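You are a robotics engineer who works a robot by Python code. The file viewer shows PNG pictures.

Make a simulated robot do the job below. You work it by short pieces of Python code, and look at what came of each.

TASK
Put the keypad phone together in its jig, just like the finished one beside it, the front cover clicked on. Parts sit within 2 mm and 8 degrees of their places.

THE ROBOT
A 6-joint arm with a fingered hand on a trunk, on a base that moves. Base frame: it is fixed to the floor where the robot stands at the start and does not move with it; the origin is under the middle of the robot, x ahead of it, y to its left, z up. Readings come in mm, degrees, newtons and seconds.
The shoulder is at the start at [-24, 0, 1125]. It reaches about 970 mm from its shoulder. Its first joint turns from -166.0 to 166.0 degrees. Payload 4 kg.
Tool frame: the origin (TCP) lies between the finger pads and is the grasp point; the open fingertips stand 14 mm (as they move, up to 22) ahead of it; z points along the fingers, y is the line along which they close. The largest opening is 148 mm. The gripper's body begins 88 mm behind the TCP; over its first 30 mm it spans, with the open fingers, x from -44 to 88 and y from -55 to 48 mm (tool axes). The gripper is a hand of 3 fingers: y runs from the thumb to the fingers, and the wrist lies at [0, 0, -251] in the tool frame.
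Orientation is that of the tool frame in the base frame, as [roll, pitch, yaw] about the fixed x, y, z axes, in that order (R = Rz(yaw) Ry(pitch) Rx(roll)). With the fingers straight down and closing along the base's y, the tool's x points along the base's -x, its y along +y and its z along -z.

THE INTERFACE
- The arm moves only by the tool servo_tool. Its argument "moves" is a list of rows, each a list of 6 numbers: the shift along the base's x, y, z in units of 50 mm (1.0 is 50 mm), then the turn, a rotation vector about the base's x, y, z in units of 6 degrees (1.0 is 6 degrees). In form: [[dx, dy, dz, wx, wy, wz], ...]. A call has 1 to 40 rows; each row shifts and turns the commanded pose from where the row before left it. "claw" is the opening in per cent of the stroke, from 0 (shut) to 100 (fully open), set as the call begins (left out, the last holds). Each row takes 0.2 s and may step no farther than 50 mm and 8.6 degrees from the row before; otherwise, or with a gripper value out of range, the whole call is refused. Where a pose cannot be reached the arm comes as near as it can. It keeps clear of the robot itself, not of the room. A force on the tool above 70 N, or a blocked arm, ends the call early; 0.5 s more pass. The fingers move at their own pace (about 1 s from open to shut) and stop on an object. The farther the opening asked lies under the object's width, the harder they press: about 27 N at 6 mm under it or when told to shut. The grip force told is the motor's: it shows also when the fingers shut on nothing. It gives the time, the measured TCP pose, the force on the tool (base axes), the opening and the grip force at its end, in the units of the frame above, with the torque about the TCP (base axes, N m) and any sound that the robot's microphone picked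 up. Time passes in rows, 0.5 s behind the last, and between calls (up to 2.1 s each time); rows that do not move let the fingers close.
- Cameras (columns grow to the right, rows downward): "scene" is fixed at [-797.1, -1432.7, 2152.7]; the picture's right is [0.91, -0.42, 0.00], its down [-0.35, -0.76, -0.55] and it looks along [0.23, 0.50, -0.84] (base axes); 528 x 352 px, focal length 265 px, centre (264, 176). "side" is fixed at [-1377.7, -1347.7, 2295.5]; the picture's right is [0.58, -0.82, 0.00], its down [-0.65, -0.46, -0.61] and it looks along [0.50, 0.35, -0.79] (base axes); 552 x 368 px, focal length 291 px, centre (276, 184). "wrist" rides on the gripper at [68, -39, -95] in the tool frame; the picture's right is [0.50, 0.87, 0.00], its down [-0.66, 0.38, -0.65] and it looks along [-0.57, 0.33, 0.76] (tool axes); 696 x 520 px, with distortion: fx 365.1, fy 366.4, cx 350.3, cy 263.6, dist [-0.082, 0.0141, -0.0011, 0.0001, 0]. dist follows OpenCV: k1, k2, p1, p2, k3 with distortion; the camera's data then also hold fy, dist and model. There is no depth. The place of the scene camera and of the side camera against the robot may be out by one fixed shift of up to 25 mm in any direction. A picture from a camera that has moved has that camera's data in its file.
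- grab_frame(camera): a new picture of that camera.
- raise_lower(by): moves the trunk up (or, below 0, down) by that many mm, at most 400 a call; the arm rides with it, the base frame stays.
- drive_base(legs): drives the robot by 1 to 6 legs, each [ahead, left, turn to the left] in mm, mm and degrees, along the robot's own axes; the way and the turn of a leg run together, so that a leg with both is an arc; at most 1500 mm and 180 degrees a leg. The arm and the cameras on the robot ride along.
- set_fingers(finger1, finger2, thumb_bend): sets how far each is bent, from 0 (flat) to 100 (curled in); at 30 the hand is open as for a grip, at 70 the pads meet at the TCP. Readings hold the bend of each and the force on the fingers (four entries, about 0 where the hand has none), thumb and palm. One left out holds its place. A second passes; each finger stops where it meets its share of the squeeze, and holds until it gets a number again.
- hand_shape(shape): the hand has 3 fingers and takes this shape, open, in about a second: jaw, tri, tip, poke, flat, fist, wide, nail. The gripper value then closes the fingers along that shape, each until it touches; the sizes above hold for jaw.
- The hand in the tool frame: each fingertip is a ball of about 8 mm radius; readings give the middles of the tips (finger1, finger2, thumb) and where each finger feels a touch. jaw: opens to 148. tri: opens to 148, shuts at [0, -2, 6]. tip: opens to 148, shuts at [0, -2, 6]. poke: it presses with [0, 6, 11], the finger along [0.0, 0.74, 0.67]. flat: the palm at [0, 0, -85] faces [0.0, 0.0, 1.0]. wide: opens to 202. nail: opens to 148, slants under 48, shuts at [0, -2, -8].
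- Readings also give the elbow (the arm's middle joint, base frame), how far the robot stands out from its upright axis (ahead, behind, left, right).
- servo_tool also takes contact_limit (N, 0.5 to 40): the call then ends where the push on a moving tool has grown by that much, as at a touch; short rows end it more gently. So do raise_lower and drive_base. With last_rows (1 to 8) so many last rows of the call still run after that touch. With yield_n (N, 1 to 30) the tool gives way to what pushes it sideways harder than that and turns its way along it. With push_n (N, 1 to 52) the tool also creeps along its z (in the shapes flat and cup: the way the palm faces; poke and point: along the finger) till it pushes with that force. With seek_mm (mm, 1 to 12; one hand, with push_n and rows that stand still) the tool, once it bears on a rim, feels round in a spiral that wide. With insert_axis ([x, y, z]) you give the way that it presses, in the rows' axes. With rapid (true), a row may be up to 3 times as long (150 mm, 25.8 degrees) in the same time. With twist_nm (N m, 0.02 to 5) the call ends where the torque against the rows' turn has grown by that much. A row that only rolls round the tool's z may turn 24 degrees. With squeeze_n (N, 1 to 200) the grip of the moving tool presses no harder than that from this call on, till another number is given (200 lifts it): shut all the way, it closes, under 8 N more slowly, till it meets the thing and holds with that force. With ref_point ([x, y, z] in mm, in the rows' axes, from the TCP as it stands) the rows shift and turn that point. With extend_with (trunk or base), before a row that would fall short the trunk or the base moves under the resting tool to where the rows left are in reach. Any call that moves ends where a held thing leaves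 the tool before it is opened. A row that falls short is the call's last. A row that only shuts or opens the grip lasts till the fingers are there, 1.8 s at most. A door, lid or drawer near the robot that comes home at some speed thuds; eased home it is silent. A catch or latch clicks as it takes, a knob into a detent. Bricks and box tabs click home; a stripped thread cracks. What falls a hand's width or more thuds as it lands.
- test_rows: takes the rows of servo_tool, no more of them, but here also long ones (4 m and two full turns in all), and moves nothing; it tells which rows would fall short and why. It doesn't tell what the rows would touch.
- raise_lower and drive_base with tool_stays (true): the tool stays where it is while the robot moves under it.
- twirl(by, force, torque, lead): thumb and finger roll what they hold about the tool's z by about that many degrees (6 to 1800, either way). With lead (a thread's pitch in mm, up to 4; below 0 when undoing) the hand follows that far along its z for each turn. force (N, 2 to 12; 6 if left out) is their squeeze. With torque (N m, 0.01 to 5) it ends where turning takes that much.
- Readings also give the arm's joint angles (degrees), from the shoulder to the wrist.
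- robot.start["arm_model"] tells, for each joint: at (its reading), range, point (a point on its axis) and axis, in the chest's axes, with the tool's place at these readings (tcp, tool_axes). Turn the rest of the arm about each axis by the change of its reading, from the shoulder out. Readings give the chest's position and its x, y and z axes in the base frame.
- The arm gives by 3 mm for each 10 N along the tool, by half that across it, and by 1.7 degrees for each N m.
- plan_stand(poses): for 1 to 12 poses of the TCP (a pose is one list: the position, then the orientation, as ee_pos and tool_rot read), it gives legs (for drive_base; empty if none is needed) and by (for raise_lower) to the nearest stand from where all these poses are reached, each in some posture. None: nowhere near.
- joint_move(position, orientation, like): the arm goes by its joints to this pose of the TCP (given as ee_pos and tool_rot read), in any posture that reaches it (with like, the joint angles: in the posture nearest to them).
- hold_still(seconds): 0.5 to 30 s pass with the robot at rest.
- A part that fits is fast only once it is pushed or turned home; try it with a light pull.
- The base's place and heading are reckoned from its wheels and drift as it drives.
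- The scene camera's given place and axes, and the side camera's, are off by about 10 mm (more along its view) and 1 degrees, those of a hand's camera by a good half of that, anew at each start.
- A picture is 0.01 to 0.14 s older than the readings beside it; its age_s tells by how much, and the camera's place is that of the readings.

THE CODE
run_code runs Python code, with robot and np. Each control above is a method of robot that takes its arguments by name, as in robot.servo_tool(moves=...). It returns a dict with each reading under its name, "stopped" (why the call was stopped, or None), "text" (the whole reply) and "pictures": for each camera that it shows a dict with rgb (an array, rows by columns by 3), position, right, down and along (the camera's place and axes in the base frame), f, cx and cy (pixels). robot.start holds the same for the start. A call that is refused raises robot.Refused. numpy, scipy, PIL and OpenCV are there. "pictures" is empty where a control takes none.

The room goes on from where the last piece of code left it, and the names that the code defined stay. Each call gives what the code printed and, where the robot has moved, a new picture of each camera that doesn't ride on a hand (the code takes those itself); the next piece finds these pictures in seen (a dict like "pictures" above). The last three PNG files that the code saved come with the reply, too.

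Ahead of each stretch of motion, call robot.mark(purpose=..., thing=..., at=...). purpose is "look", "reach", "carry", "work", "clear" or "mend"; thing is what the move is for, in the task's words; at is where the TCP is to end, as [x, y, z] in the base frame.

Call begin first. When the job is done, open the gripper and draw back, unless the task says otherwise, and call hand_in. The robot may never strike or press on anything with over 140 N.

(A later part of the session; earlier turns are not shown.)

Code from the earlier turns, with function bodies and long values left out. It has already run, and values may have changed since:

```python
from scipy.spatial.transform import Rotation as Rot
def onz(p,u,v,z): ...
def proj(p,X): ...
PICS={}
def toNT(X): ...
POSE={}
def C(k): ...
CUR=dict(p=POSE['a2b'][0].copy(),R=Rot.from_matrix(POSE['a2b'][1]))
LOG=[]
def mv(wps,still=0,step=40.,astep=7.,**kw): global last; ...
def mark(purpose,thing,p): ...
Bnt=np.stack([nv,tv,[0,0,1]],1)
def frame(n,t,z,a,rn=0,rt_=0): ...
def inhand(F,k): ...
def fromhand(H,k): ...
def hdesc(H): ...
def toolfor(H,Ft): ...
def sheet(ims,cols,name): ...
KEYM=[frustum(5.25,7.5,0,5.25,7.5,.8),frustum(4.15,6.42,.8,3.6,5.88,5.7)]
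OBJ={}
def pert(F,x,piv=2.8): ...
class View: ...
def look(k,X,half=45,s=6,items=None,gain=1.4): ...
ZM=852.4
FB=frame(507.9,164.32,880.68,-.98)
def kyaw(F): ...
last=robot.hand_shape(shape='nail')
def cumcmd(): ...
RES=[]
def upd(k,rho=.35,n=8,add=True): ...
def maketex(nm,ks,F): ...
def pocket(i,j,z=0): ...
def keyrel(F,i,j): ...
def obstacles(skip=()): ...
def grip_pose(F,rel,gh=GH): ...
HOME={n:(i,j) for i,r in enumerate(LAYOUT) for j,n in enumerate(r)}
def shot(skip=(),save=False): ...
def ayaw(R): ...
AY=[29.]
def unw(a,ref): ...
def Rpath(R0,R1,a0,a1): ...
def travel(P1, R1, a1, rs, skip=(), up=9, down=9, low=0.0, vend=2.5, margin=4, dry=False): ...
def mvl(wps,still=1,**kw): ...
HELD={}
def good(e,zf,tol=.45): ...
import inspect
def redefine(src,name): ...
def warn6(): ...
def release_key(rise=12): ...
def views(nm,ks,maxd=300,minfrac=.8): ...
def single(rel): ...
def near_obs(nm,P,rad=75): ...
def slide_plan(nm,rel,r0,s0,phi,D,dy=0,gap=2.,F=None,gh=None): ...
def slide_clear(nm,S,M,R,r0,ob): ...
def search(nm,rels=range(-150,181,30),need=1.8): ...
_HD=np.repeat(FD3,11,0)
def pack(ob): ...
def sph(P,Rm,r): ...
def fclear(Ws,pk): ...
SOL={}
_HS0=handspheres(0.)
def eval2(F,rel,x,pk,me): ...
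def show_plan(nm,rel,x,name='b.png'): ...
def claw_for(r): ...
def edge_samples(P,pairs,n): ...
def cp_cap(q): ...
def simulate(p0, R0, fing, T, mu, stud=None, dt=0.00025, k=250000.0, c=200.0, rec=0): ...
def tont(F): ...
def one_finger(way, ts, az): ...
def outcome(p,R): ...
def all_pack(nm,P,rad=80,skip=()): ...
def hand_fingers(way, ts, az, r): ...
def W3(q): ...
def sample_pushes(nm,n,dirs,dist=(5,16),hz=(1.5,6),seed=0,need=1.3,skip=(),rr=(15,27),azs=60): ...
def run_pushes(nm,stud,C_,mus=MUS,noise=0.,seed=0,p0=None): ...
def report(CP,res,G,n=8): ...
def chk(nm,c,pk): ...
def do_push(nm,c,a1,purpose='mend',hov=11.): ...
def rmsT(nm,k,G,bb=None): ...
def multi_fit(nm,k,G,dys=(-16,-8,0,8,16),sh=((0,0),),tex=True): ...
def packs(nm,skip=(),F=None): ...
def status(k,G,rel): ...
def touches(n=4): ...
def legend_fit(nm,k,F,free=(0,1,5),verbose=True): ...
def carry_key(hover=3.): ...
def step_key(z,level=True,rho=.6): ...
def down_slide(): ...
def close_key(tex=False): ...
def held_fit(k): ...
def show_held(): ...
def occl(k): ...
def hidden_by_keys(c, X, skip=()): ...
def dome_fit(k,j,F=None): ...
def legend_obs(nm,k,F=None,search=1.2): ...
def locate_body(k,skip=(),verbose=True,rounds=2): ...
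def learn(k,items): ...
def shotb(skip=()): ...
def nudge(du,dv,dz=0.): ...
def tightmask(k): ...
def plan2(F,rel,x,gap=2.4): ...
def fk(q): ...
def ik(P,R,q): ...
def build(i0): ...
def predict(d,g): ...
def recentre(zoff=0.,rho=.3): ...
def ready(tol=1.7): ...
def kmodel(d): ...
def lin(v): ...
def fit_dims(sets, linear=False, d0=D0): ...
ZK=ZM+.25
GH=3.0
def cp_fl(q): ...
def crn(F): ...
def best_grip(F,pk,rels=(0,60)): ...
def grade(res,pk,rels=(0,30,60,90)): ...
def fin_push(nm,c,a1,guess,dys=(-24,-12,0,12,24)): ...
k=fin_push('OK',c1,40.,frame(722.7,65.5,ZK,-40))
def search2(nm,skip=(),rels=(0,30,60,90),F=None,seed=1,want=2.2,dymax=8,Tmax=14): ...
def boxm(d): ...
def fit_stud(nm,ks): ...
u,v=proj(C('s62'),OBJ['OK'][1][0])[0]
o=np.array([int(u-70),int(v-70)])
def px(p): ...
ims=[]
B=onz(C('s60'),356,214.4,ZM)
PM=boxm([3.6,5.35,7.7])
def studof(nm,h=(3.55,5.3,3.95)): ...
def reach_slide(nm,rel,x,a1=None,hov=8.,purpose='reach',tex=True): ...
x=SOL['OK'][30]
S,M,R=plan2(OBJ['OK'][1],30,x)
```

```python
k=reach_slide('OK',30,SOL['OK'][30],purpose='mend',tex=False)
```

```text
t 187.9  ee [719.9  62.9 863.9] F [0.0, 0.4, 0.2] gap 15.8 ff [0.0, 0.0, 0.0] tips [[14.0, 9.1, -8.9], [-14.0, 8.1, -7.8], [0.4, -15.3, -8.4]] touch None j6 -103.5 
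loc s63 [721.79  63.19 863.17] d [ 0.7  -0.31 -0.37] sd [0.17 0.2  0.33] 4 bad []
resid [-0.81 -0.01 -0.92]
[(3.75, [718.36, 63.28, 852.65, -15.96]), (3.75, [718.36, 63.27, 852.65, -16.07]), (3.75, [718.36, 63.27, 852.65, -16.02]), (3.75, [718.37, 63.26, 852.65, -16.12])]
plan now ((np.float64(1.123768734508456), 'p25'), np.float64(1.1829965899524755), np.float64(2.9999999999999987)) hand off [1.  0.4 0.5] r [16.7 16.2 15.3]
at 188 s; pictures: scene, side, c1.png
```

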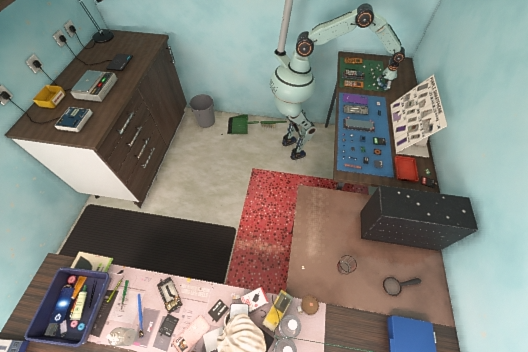

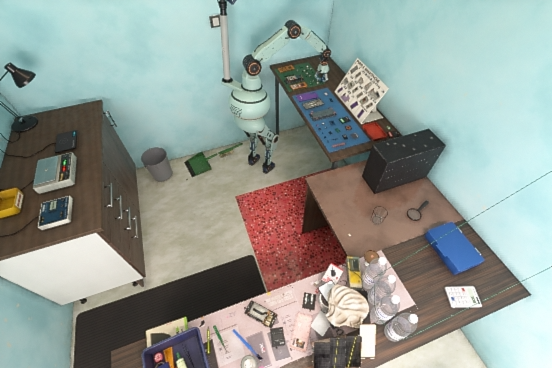

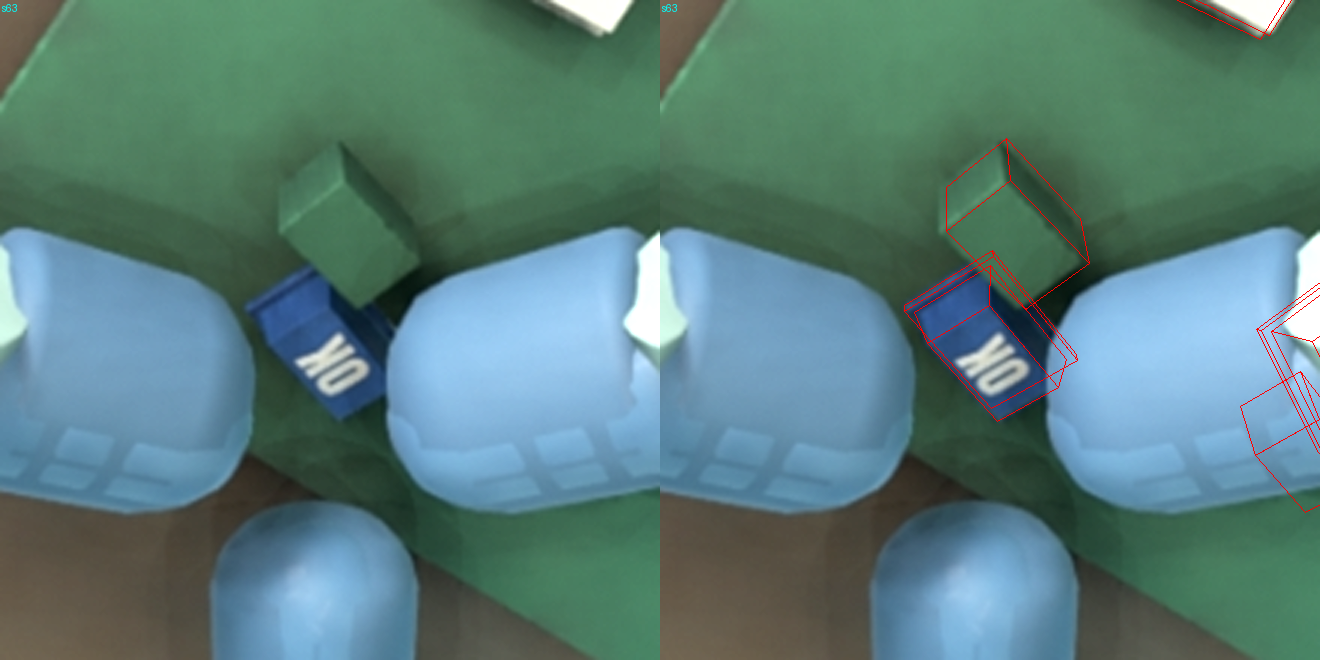

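```python
down_slide()
```

```text
t 189.3  ee [724.1  62.5 855.5] F [-0.9, -0.1, -0.7] gap 15.8 ff [0.0, 0.0, 0.0] tips [[14.0, 9.1, -8.9], [-14.0, 8.1, -7.8], [0.4, -15.3, -8.4]] touch None j6 -103.5 
t 189.7  ee [724.1  62.5 855.5] F [-0.34, 0.01, 0.04] gap 15.8 ff [0.0, 0.0, 0.0] tips [[14.0, 9.1, -8.9], [-14.0, 8.1, -7.8], [0.4, -15.3, -8.4]] touch None j6 -103.5 
loc s64 [726.    63.06 855.28] d [ 0.63 -0.3  -0.39] sd [0.18 0.27 0.41] 3 bad []
resid [-0.92 -0.   -0.63]
[(3.77, [718.75, 63.2, 852.65, -17.16]), (3.79, [718.77, 63.23, 852.65, -17.14]), (4.31, [718.69, 63.62, 852.65, -12.17])]
tips in key frame [[-9.6, 4.3, 11.4], [16.2, 15.3, 10.5], [13.0, -12.1, 11.0]] height 2.63 rel 25.1 hand tilt [0.3 0.3]
closing clearance (np.float64(0.5891746120260475), 'p25') centre off (key frame) [-4.8 -2.   0.4]
at 190 s; pictures: scene, side, c1.png
```

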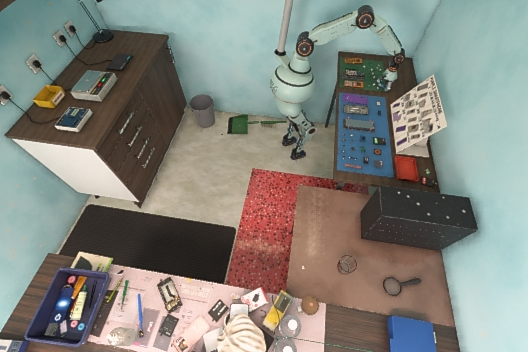

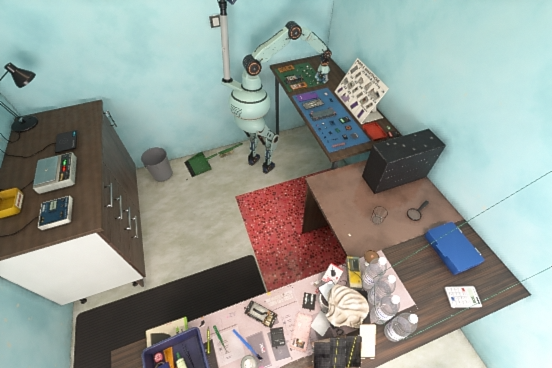

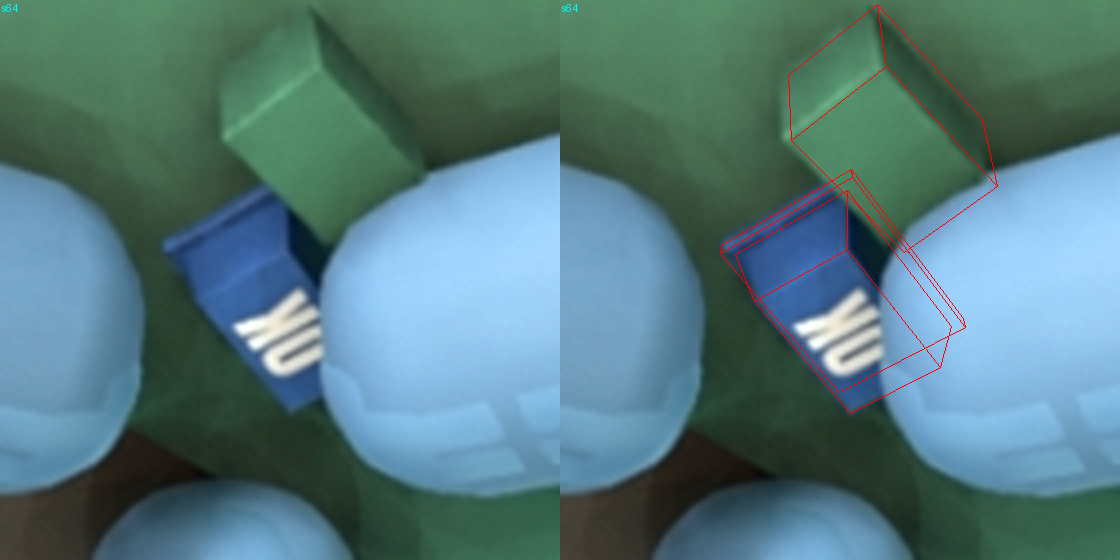

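```python
redefine(inspect.getsource(close_key).replace('still=3','still=4'),'close_key');close_key()
```

```text
t 191.1  ee [724.   62.6 855.7] F [-0.06, 0.08, 0.25] gap 8.0 ff [1.9, 0.0, 1.9] tips [[11.4, 6.9, -8.1], [-8.2, 4.1, -9.4], [0.0, -11.7, -7.5]] touch [[9.4, 0.5, 0.7], None, [5.3, -7.8, -1.0]] j6 -103.5 
loc s65 [725.96  63.05 855.72] d [ 0.65 -0.34 -0.14] sd [0.19 0.26 0.4 ] 4 bad []
resid [-0.79 -0.01 -0.08]
[(5.05, [2.62, 0.88, 3.06, -30.11]), (5.1, [2.5, 0.66, 3.06, -30.05]), (5.12, [2.04, 1.51, 3.06, -30.03])]
legend s65 [3.09, 0.78, 3.05, -47.6, -0.11, 0.39] rms 0.121 n 324 sd [0.1 0.1 2.1]
legend s65 [3.34, 1.05, 3.05, -49.76, -0.11, 0.39] rms 0.122 n 302 sd [0.1 0.1 1.9]
r [13.3  9.2 11.7]
code129:9: RuntimeWarning: Mean of empty slice
  T=np.array(T,float);print('touch z',T[:,:,2].T.tolist(),'mean',np.nanmean(T,0).round(1).tolist(),'ff',np.mean(Fs,0).round(1),'gap',r['finger_gap'],r['stopped'])
touch z [[0.8, -0.2], [nan, nan], [-1.3, -0.6]] mean [[9.0, -0.2, 0.3], [nan, nan, nan], [5.1, -7.2, -1.0]] ff [2. 0. 2.] gap 8.0 None
at 192 s; pictures: scene, side, c1.png
```

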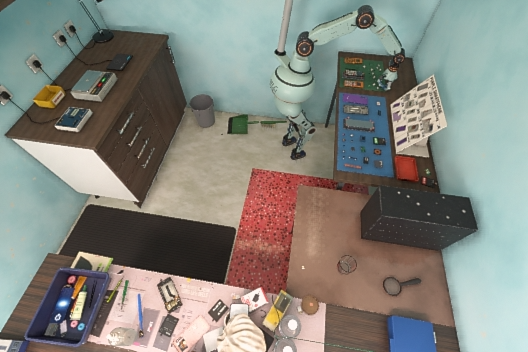

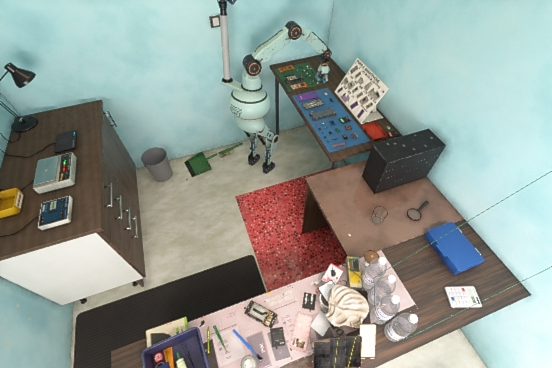

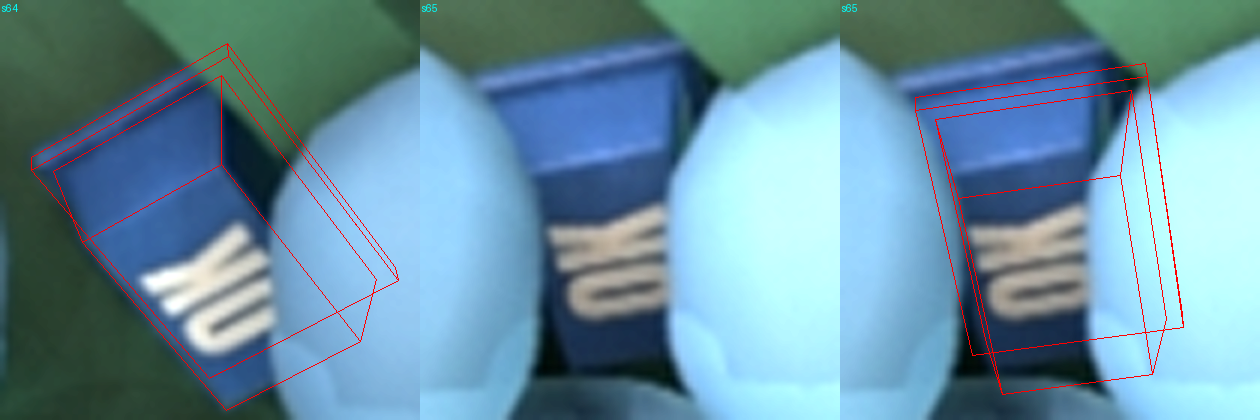

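```python
k=HELD['k2'];G=multi_fit('OK',k,pert(fromhand(HELD['H'],k),np.r_[0,-1.3,0,0,0,0.]),dys=(-4,0,4),sh=((0,0),(.7,0),(0,-.7)));print(hdesc(inhand(G,k)))
sheet([look(k,G[0],45,6,items=[],gain=1.6),look(k,G[0],45,6,gain=1.6)],2,'c1.png')
pk,me=packs('OK');n0,t0_,_=toNT(G[0])
for dy in (-10,0,10,20):
    print('yaw',round(kyaw(G)+dy),' dt',list(range(-4,9,2)))
    for dn in (6,3,0): print(dn,' '.join('%4.1f/%4.1f'%tuple(best_grip(frame(n0+dn,t0_+dt,ZK,kyaw(G)+dy),pk,(30,60))) for dt in range(-4,9,2)))
```

```text
[(3.83, [722.02, 61.99, 852.65, -37.19]), (3.83, [722.03, 61.98, 852.65, -37.28]), (3.83, [722.03, 61.98, 852.65, -37.28]), (3.83, [722.03, 61.98, 852.65, -37.25])]
[4.07, -0.51, 3.05, -45.16, -0.11, 0.39]
yaw -47  dt [-4, -2, 0, 2, 4, 6, 8]
6  1.9/-3.0  1.1/-2.0  0.3/-0.5 -0.5/ 1.1 -1.2/ 1.7 -1.5/ 0.5 -1.3/-0.4
3  0.5/-4.2 -0.2/-2.9 -0.9/-1.4 -1.6/ 0.3 -2.3/ 1.3 -2.6/ 0.1 -2.4/-0.8
0 -0.5/-4.5 -0.8/-3.6 -1.3/-2.1 -1.9/-0.4 -2.3/ 1.4 -2.6/ 0.3 -3.3/-1.1
yaw -37  dt [-4, -2, 0, 2, 4, 6, 8]
6  1.5/-3.7  1.1/-3.5  0.4/-2.6 -0.3/-1.2 -1.0/ 0.5 -1.7/ 2.2 -2.3/ 2.3
3 -0.5/-4.7  0.4/-4.4 -0.1/-3.4 -0.7/-1.8 -1.2/-0.1 -1.6/ 1.7 -2.0/ 2.2
0 -2.1/-4.7 -0.7/-4.6 -0.2/-3.7 -0.9/-2.3 -1.6/-0.6 -2.3/ 1.2 -3.0/ 1.9
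yaw -27  dt [-4, -2, 0, 2, 4, 6, 8]
6 -0.4/-3.4  0.8/-3.7  1.4/-3.7  0.7/-3.0  0.1/-1.7 -0.4/-0.2 -0.9/ 1.3
3 -2.4/-4.6 -1.0/-4.7  0.6/-4.6  0.8/-3.8 -0.0/-2.3 -0.8/-0.7 -1.5/ 0.9
0 -3.5/-4.7 -2.2/-4.7 -0.7/-4.6  0.2/-4.1 -0.7/-2.7 -1.4/-1.1 -1.9/ 0.7
yaw -17  dt [-4, -2, 0, 2, 4, 6, 8]
6 -2.2/-2.9 -1.1/-3.1  0.2/-3.4  1.5/-3.5  2.0/-3.1  1.2/-2.2  0.6/-1.2
3 -3.8/-4.5 -2.8/-4.6 -1.4/-4.6  0.3/-4.6  1.9/-4.1  0.7/-2.7 -0.4/-1.5
0 -4.5/-4.7 -3.6/-4.7 -2.2/-4.7 -0.5/-4.7  1.2/-4.3  0.5/-3.1 -0.5/-1.6
at 192 s; pictures: c1.png
```

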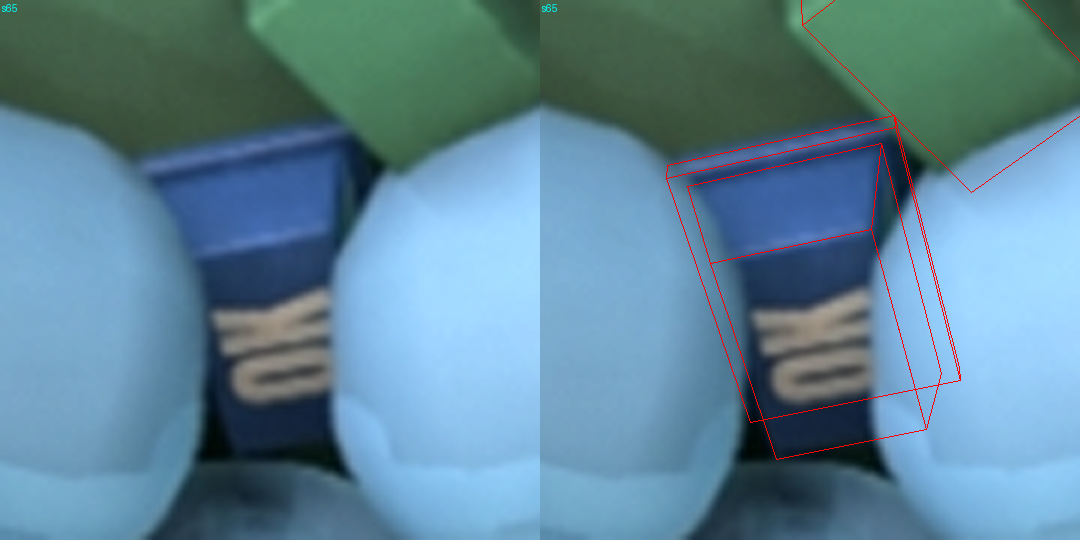

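```python
P0,R0=POSE[k][0],POSE[k][1];dv=Bnt@[5.5,7,0];rs=np.array([13.3,9.2,11.7])
W=lambda P,Rm,r:P+(_HS0[:,:3]+_HD*np.repeat(r*np.ones(3),11)[:,None])@Rm.T
print([fclear([W(P0+dv*s,R0,rs)],pk) for s in (0,.3,.6,1)],fclear([W(P0+dv,R0,14.9)],pk))
G2=(G[0]+dv,G[1]);P2,R2=grip_pose(G2,60,GH);Rs=Rpath(Rot.from_matrix(R0),R2,ayaw(Rot.from_matrix(R0)),ayaw(R2));me2=pack([('k',G2,np.array([0,0,2.85]),np.array([3.9,6.2,2.85]))])
for r in (14.9,16.5): print(r,[(round(fclear([W(P0+dv+(P2-P0-dv)*s,Rs(s).as_matrix(),r)],pk)[0],1),round(fclear([W(P0+dv+(P2-P0-dv)*s,Rs(s).as_matrix(),r)],me2)[0],1)) for s in (0,.25,.5,.75,1)])
```

```text
[(np.float64(0.7190200323813336), 'p25'), (np.float64(1.0667291731961086), '9'), (np.float64(0.4129224387034558), '9'), (np.float64(-0.233463579251719), '9')] (np.float64(-0.5191604933152085), '9')
14.9 [(np.float64(-0.5), np.float64(1.6)), (np.float64(0.2), np.float64(1.9)), (np.float64(0.7), np.float64(2.1)), (np.float64(1.6), np.float64(2.3)), (np.float64(3.0), np.float64(2.2))]
16.5 [(np.float64(-0.5), np.float64(2.9)), (np.float64(-0.4), np.float64(3.2)), (np.float64(0.0), np.float64(3.4)), (np.float64(1.1), np.float64(3.4)), (np.float64(2.8), np.float64(3.4))]
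at 192 s; pictures: none, as the robot has not moved
```

```python
best=[]
for dn in (4,5.5,7):
    for dt in np.arange(2,14,1.):
        for da in (-4,0,4,8,12,16,20):
            dv=Bnt@[dn,dt,0];Q=lambda s:Rot.from_rotvec([0,0,da*s],degrees=True).as_matrix()
            pose=lambda s:(G[0]+dv*s+Q(s)@(P0-G[0]),Q(s)@R0)
            c1_=min(fclear([W(*pose(s),rs)],pk)[0] for s in (.3,.6,1));c2_=fclear([W(*pose(1),14.9)],pk)[0]
            G2=(G[0]+dv,Q(1)@G[1]);c3=best_grip(G2,pk,(60,))[0];best.append((round(min(c1_+.6,c2_+.3,c3),2),round(c1_,1),round(c2_,1),round(c3,1),dn,dt,da))
best.sort(reverse=True);print(best[:6])
```

```text
[(np.float64(1.46), np.float64(1.4), np.float64(1.3), np.float64(1.5), 7, np.float64(12.0), 20), (np.float64(1.24), np.float64(1.3), np.float64(1.1), np.float64(1.2), 7, np.float64(10.0), 16), (np.float64(1.21), np.float64(1.2), np.float64(0.9), np.float64(1.2), 5.5, np.float64(10.0), 16), (np.float64(1.19), np.float64(1.0), np.float64(0.9), np.float64(2.1), 7, np.float64(13.0), 20), (np.float64(1.09), np.float64(1.0), np.float64(0.8), np.float64(1.9), 7, np.float64(11.0), 16), (np.float64(1.06), np.float64(1.3), np.float64(0.8), np.float64(1.4), 5.5, np.float64(12.0), 20)]
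at 192 s; pictures: none, as the robot has not moved
```

```python
dn,dt,da=7,12.5,20;dv=Bnt@[dn,dt,0];Q=lambda s:Rot.from_rotvec([0,0,da*s],degrees=True)
off=CUR['p']-P0;off[2]=max(off[2],.1);Rc0=CUR['R']
G2=(G[0]+dv,Q(1).as_matrix()@G[1]);P2,R2=grip_pose(G2,60,GH);mark('mend','OK key',P2)
mv([(G[0]+dv*s+Q(s).apply(P0-G[0])+off,Q(s)*Rc0,50) for s in (.15,.5,.85,1)],still=0,astep=8.5,contact_limit=3);AY[0]+=da
if not last['stopped']:
    mv([],still=1,claw=9.5)
    OBJ['OK']=(KEYM,G2);k=shot(['OK']);upd(k);HELD.update(k=k,rel=60);G=multi_fit('OK',k,G2,dys=(-6,0,6),sh=((0,0),(0,-1.5),(-1.5,0)));status(k,G,60);print(best_grip(G,pk,(60,)))
```

```text
t 193.3  ee [730.6  75.5 855. ] F [0.0, 0.4, 1.2] gap 7.7 ff [1.8, 0.0, 1.9] tips [[11.4, 6.9, -8.1], [-8.2, 4.1, -9.4], [0.0, -11.7, -7.5]] touch [[9.0, 0.1, 0.3], None, [5.5, -7.2, -1.3]] j6 -121.5 
t 194.2  ee [730.6  75.5 855.1] F [0.16, 0.17, 0.5] gap 13.5 ff [0.0, 0.0, 0.1] tips [[12.9, 8.3, -7.9], [-11.6, 6.1, -9.7], [-0.5, -14.9, -7.3]] touch None j6 -121.4 
loc s66 [733.03  75.94 855.45] d [ 0.72 -1.05  0.21] sd [0.11 0.21 0.25] 10 bad []
resid [-0.03 -0.79 -0.22]
[(4.13, [729.91, 72.93, 852.65, -26.05]), (4.13, [729.9, 72.93, 852.65, -26.05]), (4.13, [729.9, 72.93, 852.65, -26.05]), (4.55, [729.55, 73.2, 852.65, -24.59])]
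tips in key frame [[-12.8, -1.4, 10.7], [3.4, 17.1, 12.5], [13.8, -4.3, 10.1]] height 2.8 rel 53.7 hand tilt [ 0.1 -0.1]
closing clearance (np.float64(1.2310090170199395), '9') centre off (key frame) [-1.5 -4.1  0.2]
[3.4]
at 194 s; pictures: scene, side, c1.png
```

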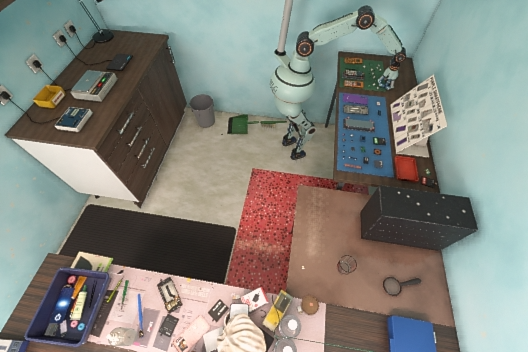

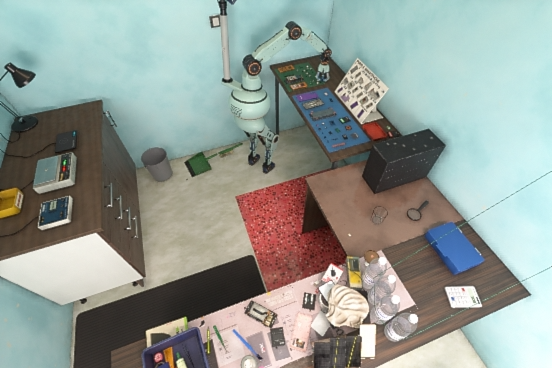

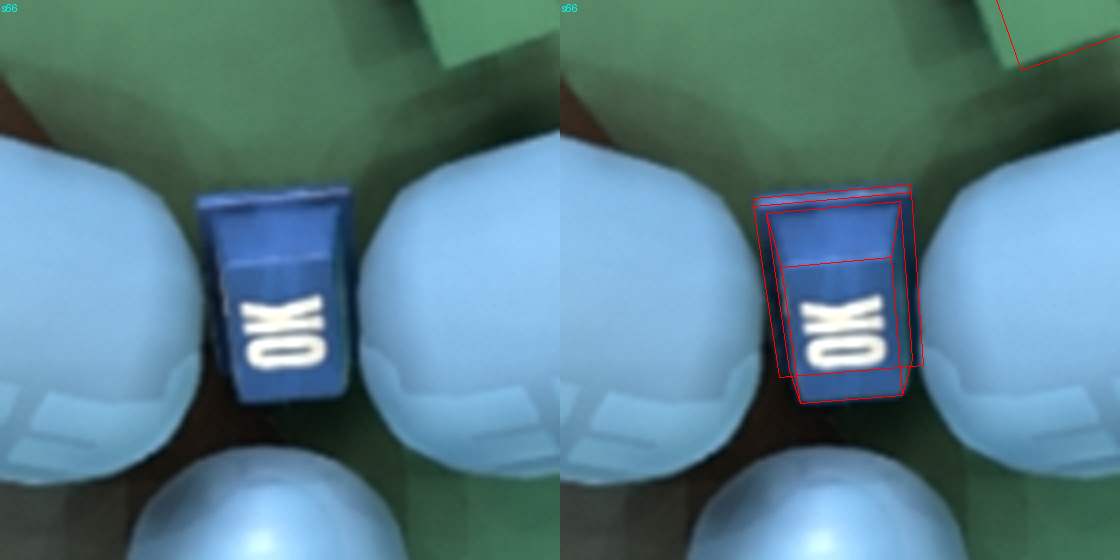

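```python
def recentre(zoff=0.,rho=.3):
    nm,k,rel=HELD['nm'],HELD['k'],HELD['rel'];G=OBJ[nm][1];P,R=grip_pose(G,rel,GH+zoff);P=P-G[1]@single(rel)[1]*.4
    cum,_=cumcmd();b=np.mean([r[0] for r in RES[-5:]],0);CUR['p']=cum+b+rho*(POSE[k][0]-cum-b);print('delta',toNT(P-CUR['p']))
    mv([(P,R,3)],still=1);AY[0]=unw(ayaw(R),AY[0]);k=shot([nm]);upd(k);HELD['k']=k;G=multi_fit(nm,k,G,dys=(0,));status(k,G,rel)
def ready(tol=1.6):
    k=HELD['k'];G=OBJ[HELD['nm']][1];o=(grip_pose(G,HELD['rel'],GH)[0]-POSE[k][0])@G[1];return np.hypot(*o[:2])<tol and -.45<o[2]<.65
recentre(-.1)
if ready(): close_key()
```

```text
delta [-3.  -4.1  0.2]
t 194.9  ee [729.2  71.9 855.6] F [-0.5, 0.2, 0.0] gap 13.7 ff [0.0, 0.0, 0.0] tips [[12.9, 8.3, -7.9], [-11.6, 6.1, -9.7], [-0.5, -14.9, -7.3]] touch None j6 -128.0 
loc s67 [731.17  72.08 854.83] d [ 0.   -1.03  0.04] sd [0.14 0.23 0.26] 9 bad ['p15', '#']
resid [ 1.04 -0.52 -0.79]
[(3.44, [730.0, 73.21, 852.65, -25.95])]
tips in key frame [[-12.1, -7.5, 10.1], [2.1, 12.6, 11.9], [14.7, -7.6, 9.5]] height 2.18 rel 59.8 hand tilt [0.1 0. ]
closing clearance (np.float64(2.5952384820946044), 'p25') centre off (key frame) [-1.5  0.5  0.8]
at 195 s; pictures: scene, side, c1.png
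```

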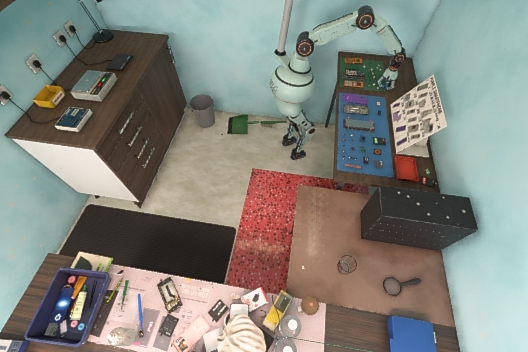

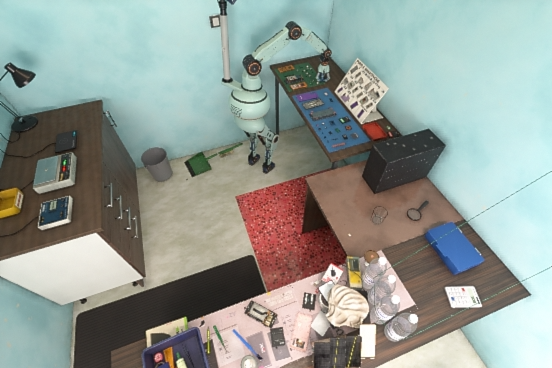

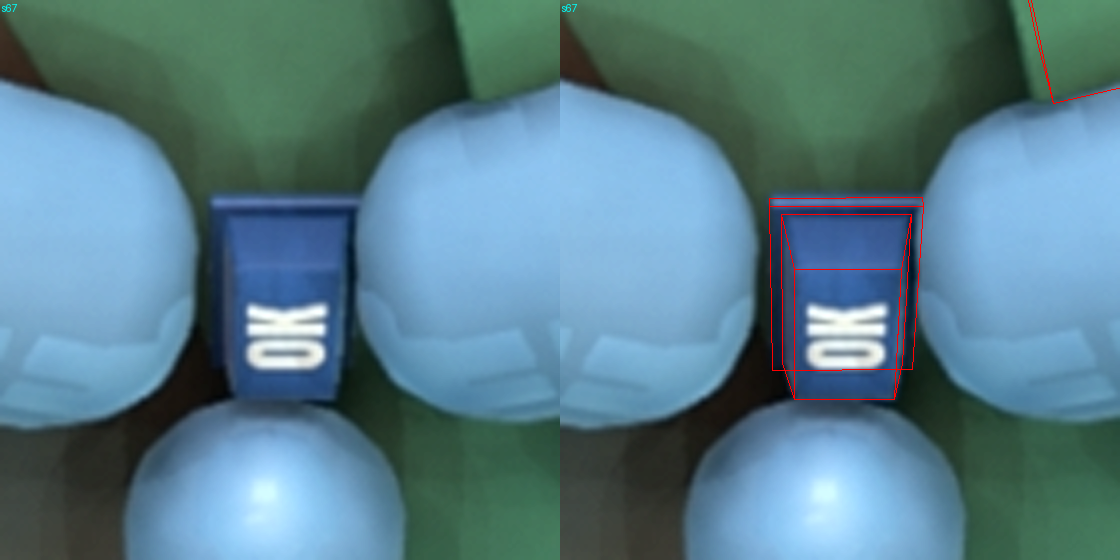

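```python
recentre(-.2,rho=.4)
if ready(): close_key()
```

```text
delta [-0.6  0.5  0.2]
t 195.4  ee [727.4  72.7 856. ] F [0.6, 0.3, -0.9] gap 13.7 ff [0.0, 0.0, 0.0] tips [[12.9, 8.3, -7.9], [-11.6, 6.1, -9.7], [-0.5, -14.9, -7.3]] touch None j6 -128.4 
loc s68 [729.76  72.99 855.88] d [ 1.13 -1.07  0.17] sd [0.13 0.24 0.26] 10 bad ['p15']
resid [ 0.29 -0.11  0.12]
[(3.85, [729.9, 73.09, 852.65, -26.12])]
tips in key frame [[-13.7, -7.3, 11.1], [0.3, 12.9, 12.9], [13.1, -7.1, 10.5]] height 3.23 rel 60.4 hand tilt [0.1 0. ]
closing clearance (np.float64(3.602989648034269), 'p25') centre off (key frame) [ 0.1  0.2 -0.2]
t 196.8  ee [727.5  72.8 856. ] F [0.01, 0.16, 0.35] gap 7.6 ff [1.8, 1.8, 1.1] tips [[9.9, 4.6, -8.3], [-10.4, 6.3, -8.3], [-0.6, -11.2, -8.1]] touch [[7.4, 0.5, -0.3], [-6.1, 2.4, -1.1], [3.9, -5.8, -1.0]] j6 -128.4 
loc s69 [729.87  72.97 855.94] d [ 1.11 -1.14  0.18] sd [0.13 0.24 0.26] 10 bad ['p15']
resid [ 0.49 -0.23  0.24]
[(2.68, [0.22, 1.32, 3.29, -59.7]), (2.68, [0.18, 1.25, 3.29, -59.69]), (2.98, [-0.44, 0.1, 3.3, -60.19])]
legend s69 [0.06, 0.84, 3.29, -60.32, 0.03, 0.05] rms 0.022 n 332 sd [0.  0.  0.2]
legend s69 [-0.0, 0.72, 3.29, -60.24, 0.03, 0.05] rms 0.023 n 330 sd [0.  0.  0.3]
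r [10.9 12.2 11.2]
touch z [[0.0, 0.8], [-0.8, -1.5], [-0.8, -0.9]] mean [[6.8, 0.8, 0.4], [-5.7, 2.0, -1.2], [3.4, -5.9, -0.8]] ff [1.8 1.8 1.1] gap 7.6 None
at 198 s; pictures: scene, side, c1.png
```

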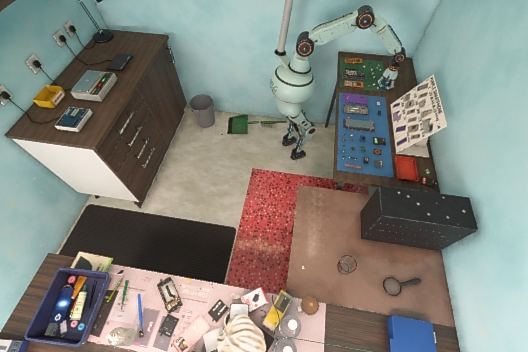

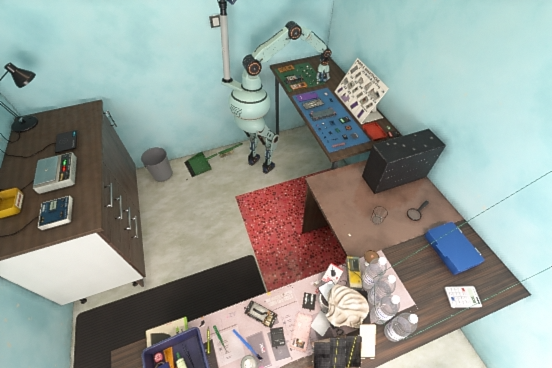

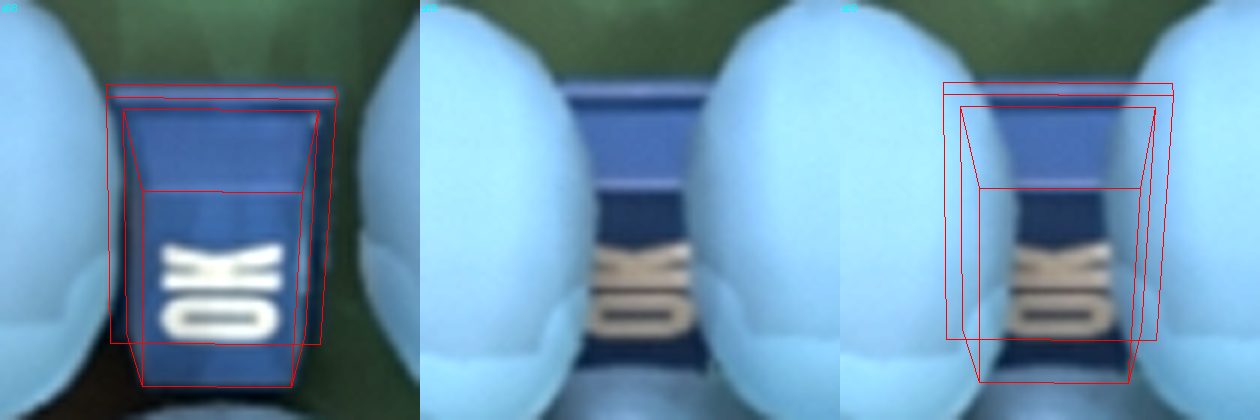

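```python
def test_lift():
    nm=HELD['nm'];mark('carry',nm+' key',toolfor(HELD['H'],pocket(*HOME[nm],2.))[0])
    mv([(CUR['p']+[0,0,3.],CUR['R'],1.6)],still=1)
    if last['stopped']: RES[:]=[]
    k=shot([nm]);upd(k);F=legend_fit(nm,k,fromhand(HELD['H'],k),free=(0,1));HELD['kl']=k;touches(2);show_held()
test_lift()
```

```text
t 198.5  ee [728.9  72.9 857.2] F [-0.3, -0.3, 0.7] gap 7.6 ff [1.6, 1.7, 1.2] tips [[9.9, 4.6, -8.3], [-10.4, 6.3, -8.3], [-0.7, -11.3, -8.8]] touch [[7.1, 0.9, 0.2], [-5.4, 2.2, -0.6], [4.1, -5.2, -1.7]] j6 -128.4 
loc s70 [731.3   72.56 858.53] d [ 0.51 -1.33  0.08] sd [0.13 0.23 0.29] 9 bad ['p10']
resid [ 1.6  -0.39 -0.21]
legend s70 [0.02, 0.71, 3.29, -60.24, 0.03, 0.05] rms 0.021 n 319 sd [0. 0.]
touch z [[0.0, 0.6], [-1.1, -0.9], [-1.3, -0.8]] mean [[6.8, 0.8, 0.3], [-5.8, 1.6, -1.0], [4.0, -6.0, -1.0]] ff [1.6 1.8 1.2] gap 7.6 None
at 200 s; pictures: scene, side, c1.png
```

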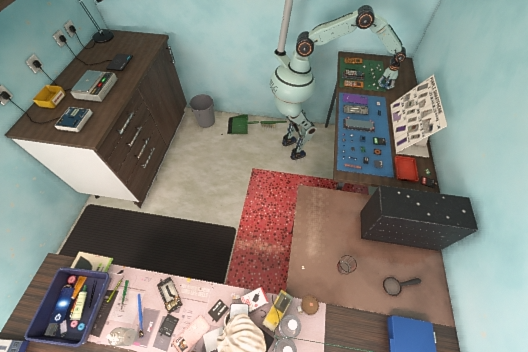

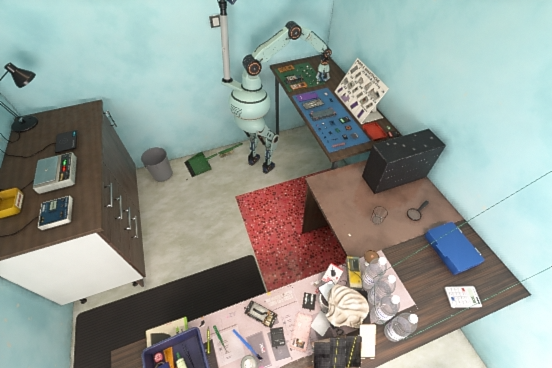

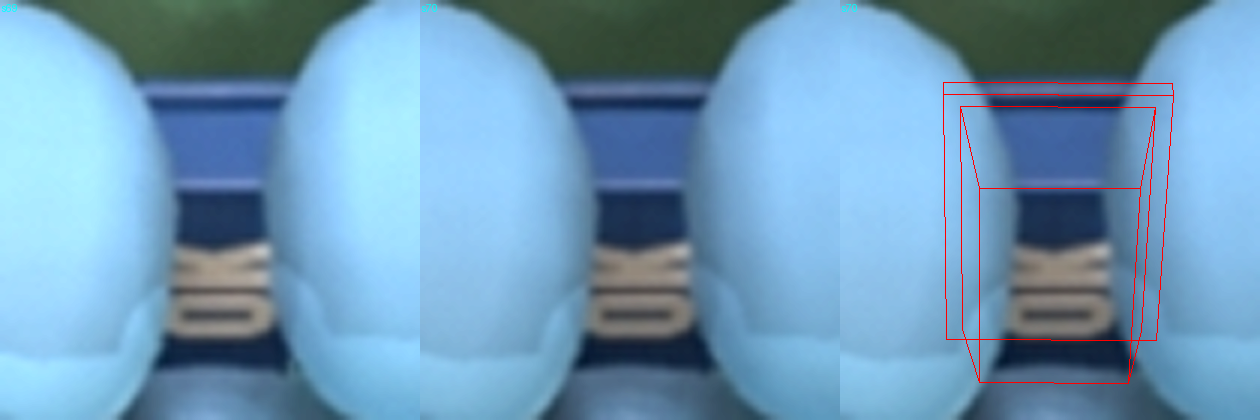

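```python
redefine(inspect.getsource(carry_key).replace('ds=26,da=6.5','ds=22,da=6.'),'carry_key')
k=carry_key(3)
if not last['stopped']: show_held()
```

```text
t 203.3  ee [502.  163.9 889.4] F [0.1, -0.8, 0.1] gap 7.6 ff [1.4, 1.3, 1.2] tips [[9.9, 4.6, -8.3], [-10.4, 6.3, -8.3], [-0.7, -11.3, -8.8]] touch [[6.6, -0.6, -0.3], [-5.7, 2.1, -0.9], [3.1, -6.5, -1.5]] j6 -142.9 
body loc s71 [501.97, 163.05, 889.49] moved [0.13, -0.23, 0.37] rot [-0.02, 0.02, -0.01] sd [0.04, 0.08, 0.13] J22:0.0 J52:0.1 END:0.1 7:0.2 BACK:0.0
resid [-0.77 -0.93  0.89]
key vs pocket [-1.19, -1.04, 5.51, -0.1, 0.2, -0.15] in hand [-0.03, 0.58, 3.29, -60.24, 0.03, 0.05]
floor 2.9
at 203 s; pictures: scene, side, c1.png
```

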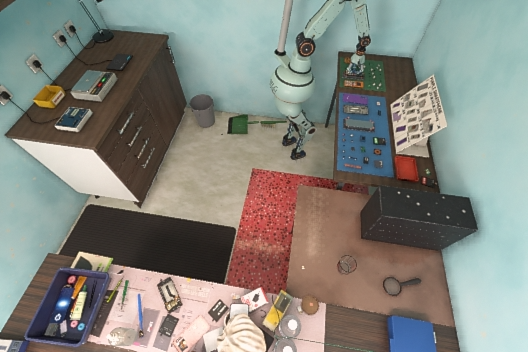

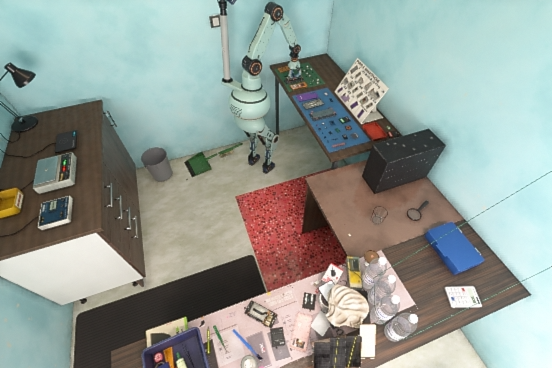

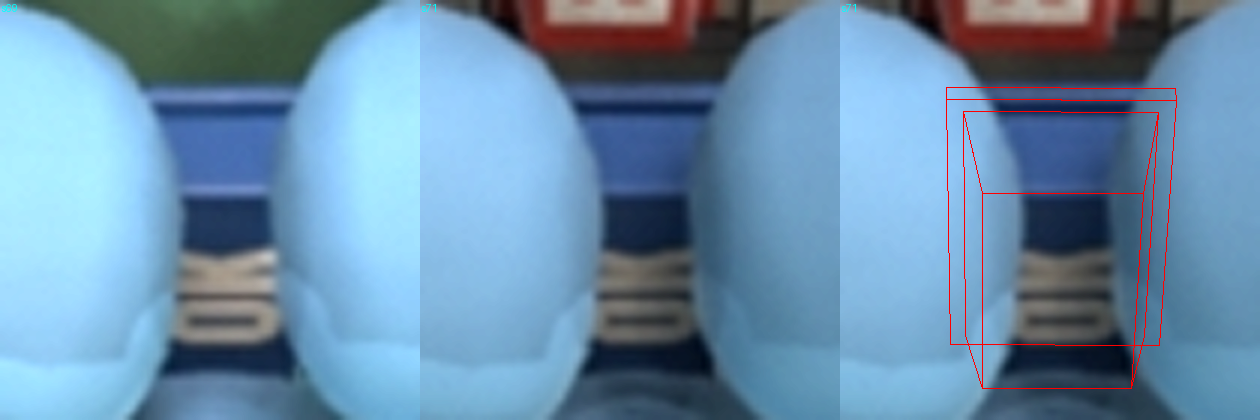

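```python
def step_key(z,level=True,rho=.4):
    nm=HELD['nm'];k=HELD['kl'];H=HELD['H'];F=fromhand(H,k);G=pocket(*HOME[nm],z)
    cur=POSE[k][0];e=keyrel(F,*HOME[nm])
    Q=Rot.from_rotvec(-FB[1][:,2]*e[3],degrees=True) if abs(e[3])>.8 and level else Rot.identity()
    P=G[0]+Q.apply(cur-F[0])
    cum,_=cumcmd();near=[r[0] for r in RES[-8:]];b=np.mean(near,0);CUR['p']=cum+b+rho*(cur-cum-b);print('delta',((P-CUR['p'])@FB[1]).round(2))
    mv([(P,Q*CUR['R'],2.)],still=1)
    if last['stopped']: RES[:]=[]
    k=shotb();upd(k);return held_fit(k)
F,e=step_key(2.9,rho=.55)
if good(e,2.7): release_key()
```

```text
delta [ 0.8  0.6 -2.2]
t 203.9  ee [502.9 163.1 887.2] F [0.0, 0.1, -0.1] gap 7.6 ff [1.3, 1.2, 1.2] tips [[9.9, 4.6, -8.3], [-10.4, 6.3, -8.3], [-0.7, -11.3, -8.8]] touch [[6.9, 0.4, -0.2], [-5.7, 1.6, -1.5], [3.3, -6.7, -0.9]] j6 -143.0 
body loc s72 [503.77, 163.34, 886.36] moved [-0.26, -0.59, -0.05] rot [0.04, 0.08, -0.11] sd [0.03, 0.09, 0.14] J22:0.1 J52:0.1 END:0.1 7:0.3 BACK:0.3
resid [ 0.05 -1.02 -0.04]
key vs pocket [0.56, -0.73, 2.39, -0.15, 0.21, 0.13] in hand [-0.01, 0.6, 3.29, -60.24, 0.03, 0.05]
at 204 s; pictures: scene, side
```

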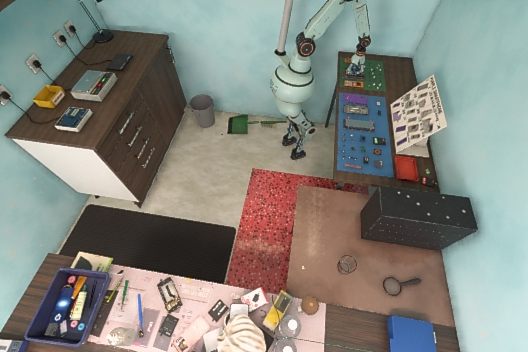

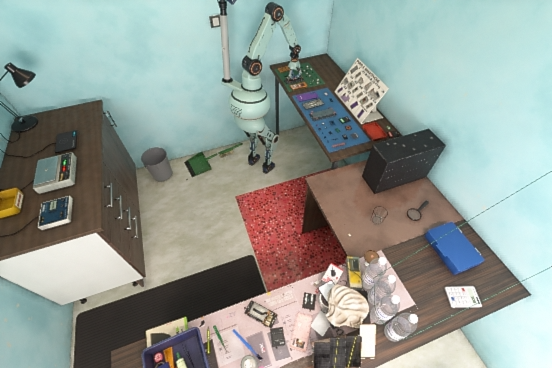

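```python
F,e=step_key(2.55,rho=.85)
if good(e,2.7): release_key()
```

```text
delta [-0.6  0.6  0.2]
t 204.4  ee [502.  163.5 888. ] F [0.6, -0.9, -0.5] gap 7.6 ff [1.4, 1.4, 1.2] tips [[9.9, 4.6, -8.3], [-10.4, 6.3, -8.3], [-0.7, -11.3, -8.8]] touch [[7.2, 0.3, 0.1], [-6.3, 2.9, -1.3], [4.4, -6.2, -1.8]] j6 -142.7 
body loc s73 [502.56, 163.94, 887.9] moved [0.14, -0.19, 0.27] rot [-0.02, 0.0, 0.06] sd [0.03, 0.08, 0.13] J22:0.1 J52:0.1 END:0.1 7:0.1 BACK:0.1
resid [-0.67 -0.78  1.22]
key vs pocket [-0.62, -0.15, 3.92, -0.14, 0.17, -0.11] in hand [-0.02, 0.59, 3.29, -60.24, 0.03, 0.05]
at 204 s; pictures: scene, side
```

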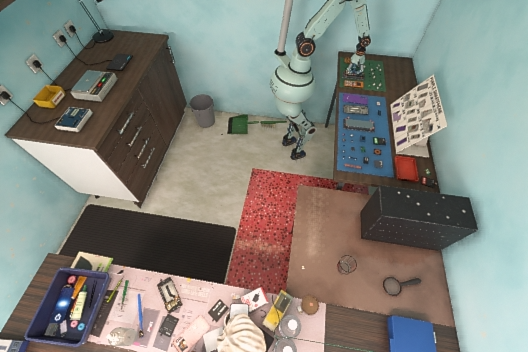

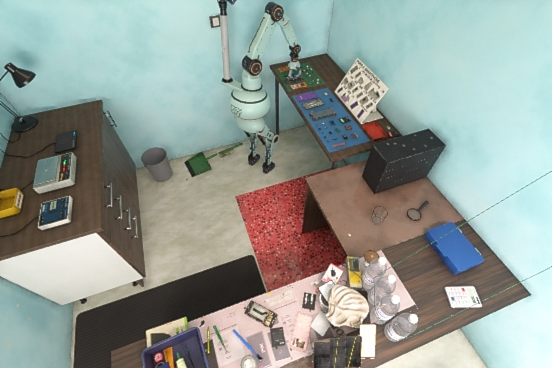

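```python
byee={tuple(PICS[k_]['ee']):k_ for k_ in PICS if k_ in POSE};cum=np.zeros(3);base=None
for i,L in enumerate(LOG):
    r=np.array(L[4])[:,:3]*50;cum=cum+r.sum(0)
    if i<86: continue
    k_=byee.get(tuple(L[2]))
    if np.abs(r).sum()==0: continue
    P=POSE[k_][0] if k_ else np.array(L[2]);e=Bnt.T@(P-cum)
    if base is None: base=e
    nz=[x for x in r if np.abs(x).sum()>0];nst=len(r)-1-max(j for j,x in enumerate(r) if np.abs(x).sum()>0)
    print(i,k_,toNT(P).round().tolist()[:2],'err',(e-base).round(1).tolist(),'last rows',[(Bnt.T@x).round(1).tolist() for x in nz[-3:]],'still',nst,'rot',round(np.abs(np.array(L[4])[:,3:]).sum()*6,1))
```

```text
86 s35 [614.0, 121.0] err [0.0, 0.0, 0.0] last rows [[-2.1, -3.3, 0.0], [-2.1, -3.3, 0.0], [-1.1, -1.7, 0.0]] still 1 rot 0.1
87 s36 [615.0, 120.0] err [0.2, -1.1, -0.7] last rows [[0.1, 1.1, -0.4]] still 1 rot 5.0
88 s37 [617.0, 121.0] err [0.9, -1.2, -1.1] last rows [[1.7, 0.4, 0.3]] still 1 rot 3.0
89 s38 [615.0, 121.0] err [0.6, -1.3, -0.6] last rows [[-1.3, -0.0, 0.7]] still 1 rot 0.0
91 s42 [615.0, 121.0] err [0.7, -1.4, -1.6] last rows [[0.0, 0.0, 1.2], [0.0, 0.0, 1.2]] still 1 rot 0.0
92 s43 [515.0, 163.0] err [-1.7, -1.6, 1.1] last rows [[-4.1, 1.8, -1.7], [0.0, 0.0, -4.0], [0.0, 0.0, -2.0]] still 1 rot 82.4
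93 s44 [517.0, 164.0] err [-0.9, -1.6, 0.5] last rows [[0.6, 0.1, -1.3], [0.6, 0.1, -1.3]] still 1 rot 0.0
95 s45 [517.0, 164.0] err [-1.2, -1.6, 0.7] last rows [[0.0, 0.0, 4.0], [0.0, 0.0, 8.0]] still 0 rot 0.0
96 s46 [609.0, 99.0] err [0.7, -0.6, 0.7] last rows [[12.1, -8.8, -10.0], [0.0, 0.0, -5.3], [0.0, 0.0, -3.0]] still 1 rot 9.3
97 s47 [608.0, 99.0] err [0.3, -0.6, 0.3] last rows [[-0.7, 0.1, -3.5], [0.0, 0.0, -2.2], [0.0, 0.0, -2.2]] still 1 rot 0.6
99 s49 [465.0, 163.0] err [-0.5, -3.3, -0.1] last rows [[-11.1, 5.2, -2.0], [0.0, 0.0, -4.0], [0.0, 0.0, -2.0]] still 1 rot 44.7
100 s50 [466.0, 165.0] err [-0.3, -2.8, 1.0] last rows [[0.5, 1.6, -1.0]] still 1 rot 0.0
101 s51 [466.0, 166.0] err [-0.2, -2.2, 0.4] last rows [[-0.1, 0.1, -1.1]] still 1 rot 0.0
102 s52 [465.0, 166.0] err [-0.3, -1.7, 0.4] last rows [[-0.0, -0.6, 0.0]] still 0 rot 0.0
104 s53 [465.0, 165.0] err [-0.4, -2.2, 1.0] last rows [[0.0, 0.0, 4.0], [0.0, 0.0, 8.0]] still 0 rot 0.0
105 s54 [709.0, 56.0] err [2.0, -0.9, -0.6] last rows [[26.5, -12.1, -3.0], [14.6, -6.6, -3.6], [0.0, 0.0, -4.0]] still 1 rot 14.9
106 s55 [707.0, 58.0] err [0.6, -0.0, -0.7] last rows [[-0.9, 0.4, -1.9], [0.0, 0.0, -2.2], [0.0, 0.0, -2.2]] still 1 rot 0.8
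107 s57 [707.0, 56.0] err [0.8, -1.1, 0.5] last rows [[0.1, -0.5, 0.3]] still 1 rot 0.0
108 s57 [707.0, 56.0] err [0.9, -1.3, 1.2] last rows [[-0.2, 0.3, -0.7]] still 0 rot 0.0
109 s58 [707.0, 56.0] err [0.9, -1.3, 1.6] last rows [[0.0, 0.0, -0.5]] still 1 rot 0.0
112 s61 [715.0, 72.0] err [1.3, -2.5, 0.6] last rows [[2.5, 5.4, -0.8], [2.5, 5.4, -1.2], [1.4, 3.0, -2.1]] still 1 rot 14.3
113 s62 [735.0, 80.0] err [-0.4, -0.0, -0.5] last rows [[3.8, 0.9, 0.0], [3.8, 0.9, 0.0], [1.9, 0.5, 0.0]] still 1 rot 4.0
114 s63 [722.0, 63.0] err [-0.1, -1.3, -0.2] last rows [[-2.6, -3.0, -0.2], [-2.6, -3.0, -0.2], [-1.4, -1.6, -0.3]] still 1 rot 32.1
115 s64 [726.0, 63.0] err [-0.4, -1.4, -0.0] last rows [[0.0, 0.0, -2.2], [2.0, -0.2, 0.0], [2.0, -0.2, 0.0]] still 1 rot 0.4
118 None [731.0, 75.0] err [-2.2, -2.7, -0.3] last rows [[2.3, 4.8, 0.0], [2.2, 4.8, 0.0], [0.9, 2.1, 0.0]] still 0 rot 20.0
120 s67 [731.0, 72.0] err [1.4, -2.0, -0.7] last rows [[-1.5, -2.0, 0.1], [-1.5, -2.0, 0.1]] still 1 rot 6.4
121 s68 [730.0, 73.0] err [0.6, -1.7, 0.1] last rows [[-0.6, 0.5, 0.2]] still 1 rot 0.1
123 s70 [731.0, 73.0] err [2.1, -2.1, -0.3] last rows [[0.0, 0.0, 1.5], [0.0, 0.0, 1.5]] still 1 rot 0.0
124 s71 [502.0, 163.0] err [-0.3, -2.8, 1.0] last rows [[-10.3, 4.1, -1.7], [0.0, 0.0, -4.0], [0.0, 0.0, -2.0]] still 1 rot 25.2
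125 s72 [504.0, 163.0] err [0.7, -3.2, 0.1] last rows [[0.4, 0.3, -1.1], [0.4, 0.3, -1.1]] still 1 rot 0.0
126 s73 [503.0, 164.0] err [-0.0, -3.1, 1.5] last rows [[-0.5, 0.6, 0.2]] still 1 rot 0.0
at 204 s; pictures: none, as the robot has not moved
```

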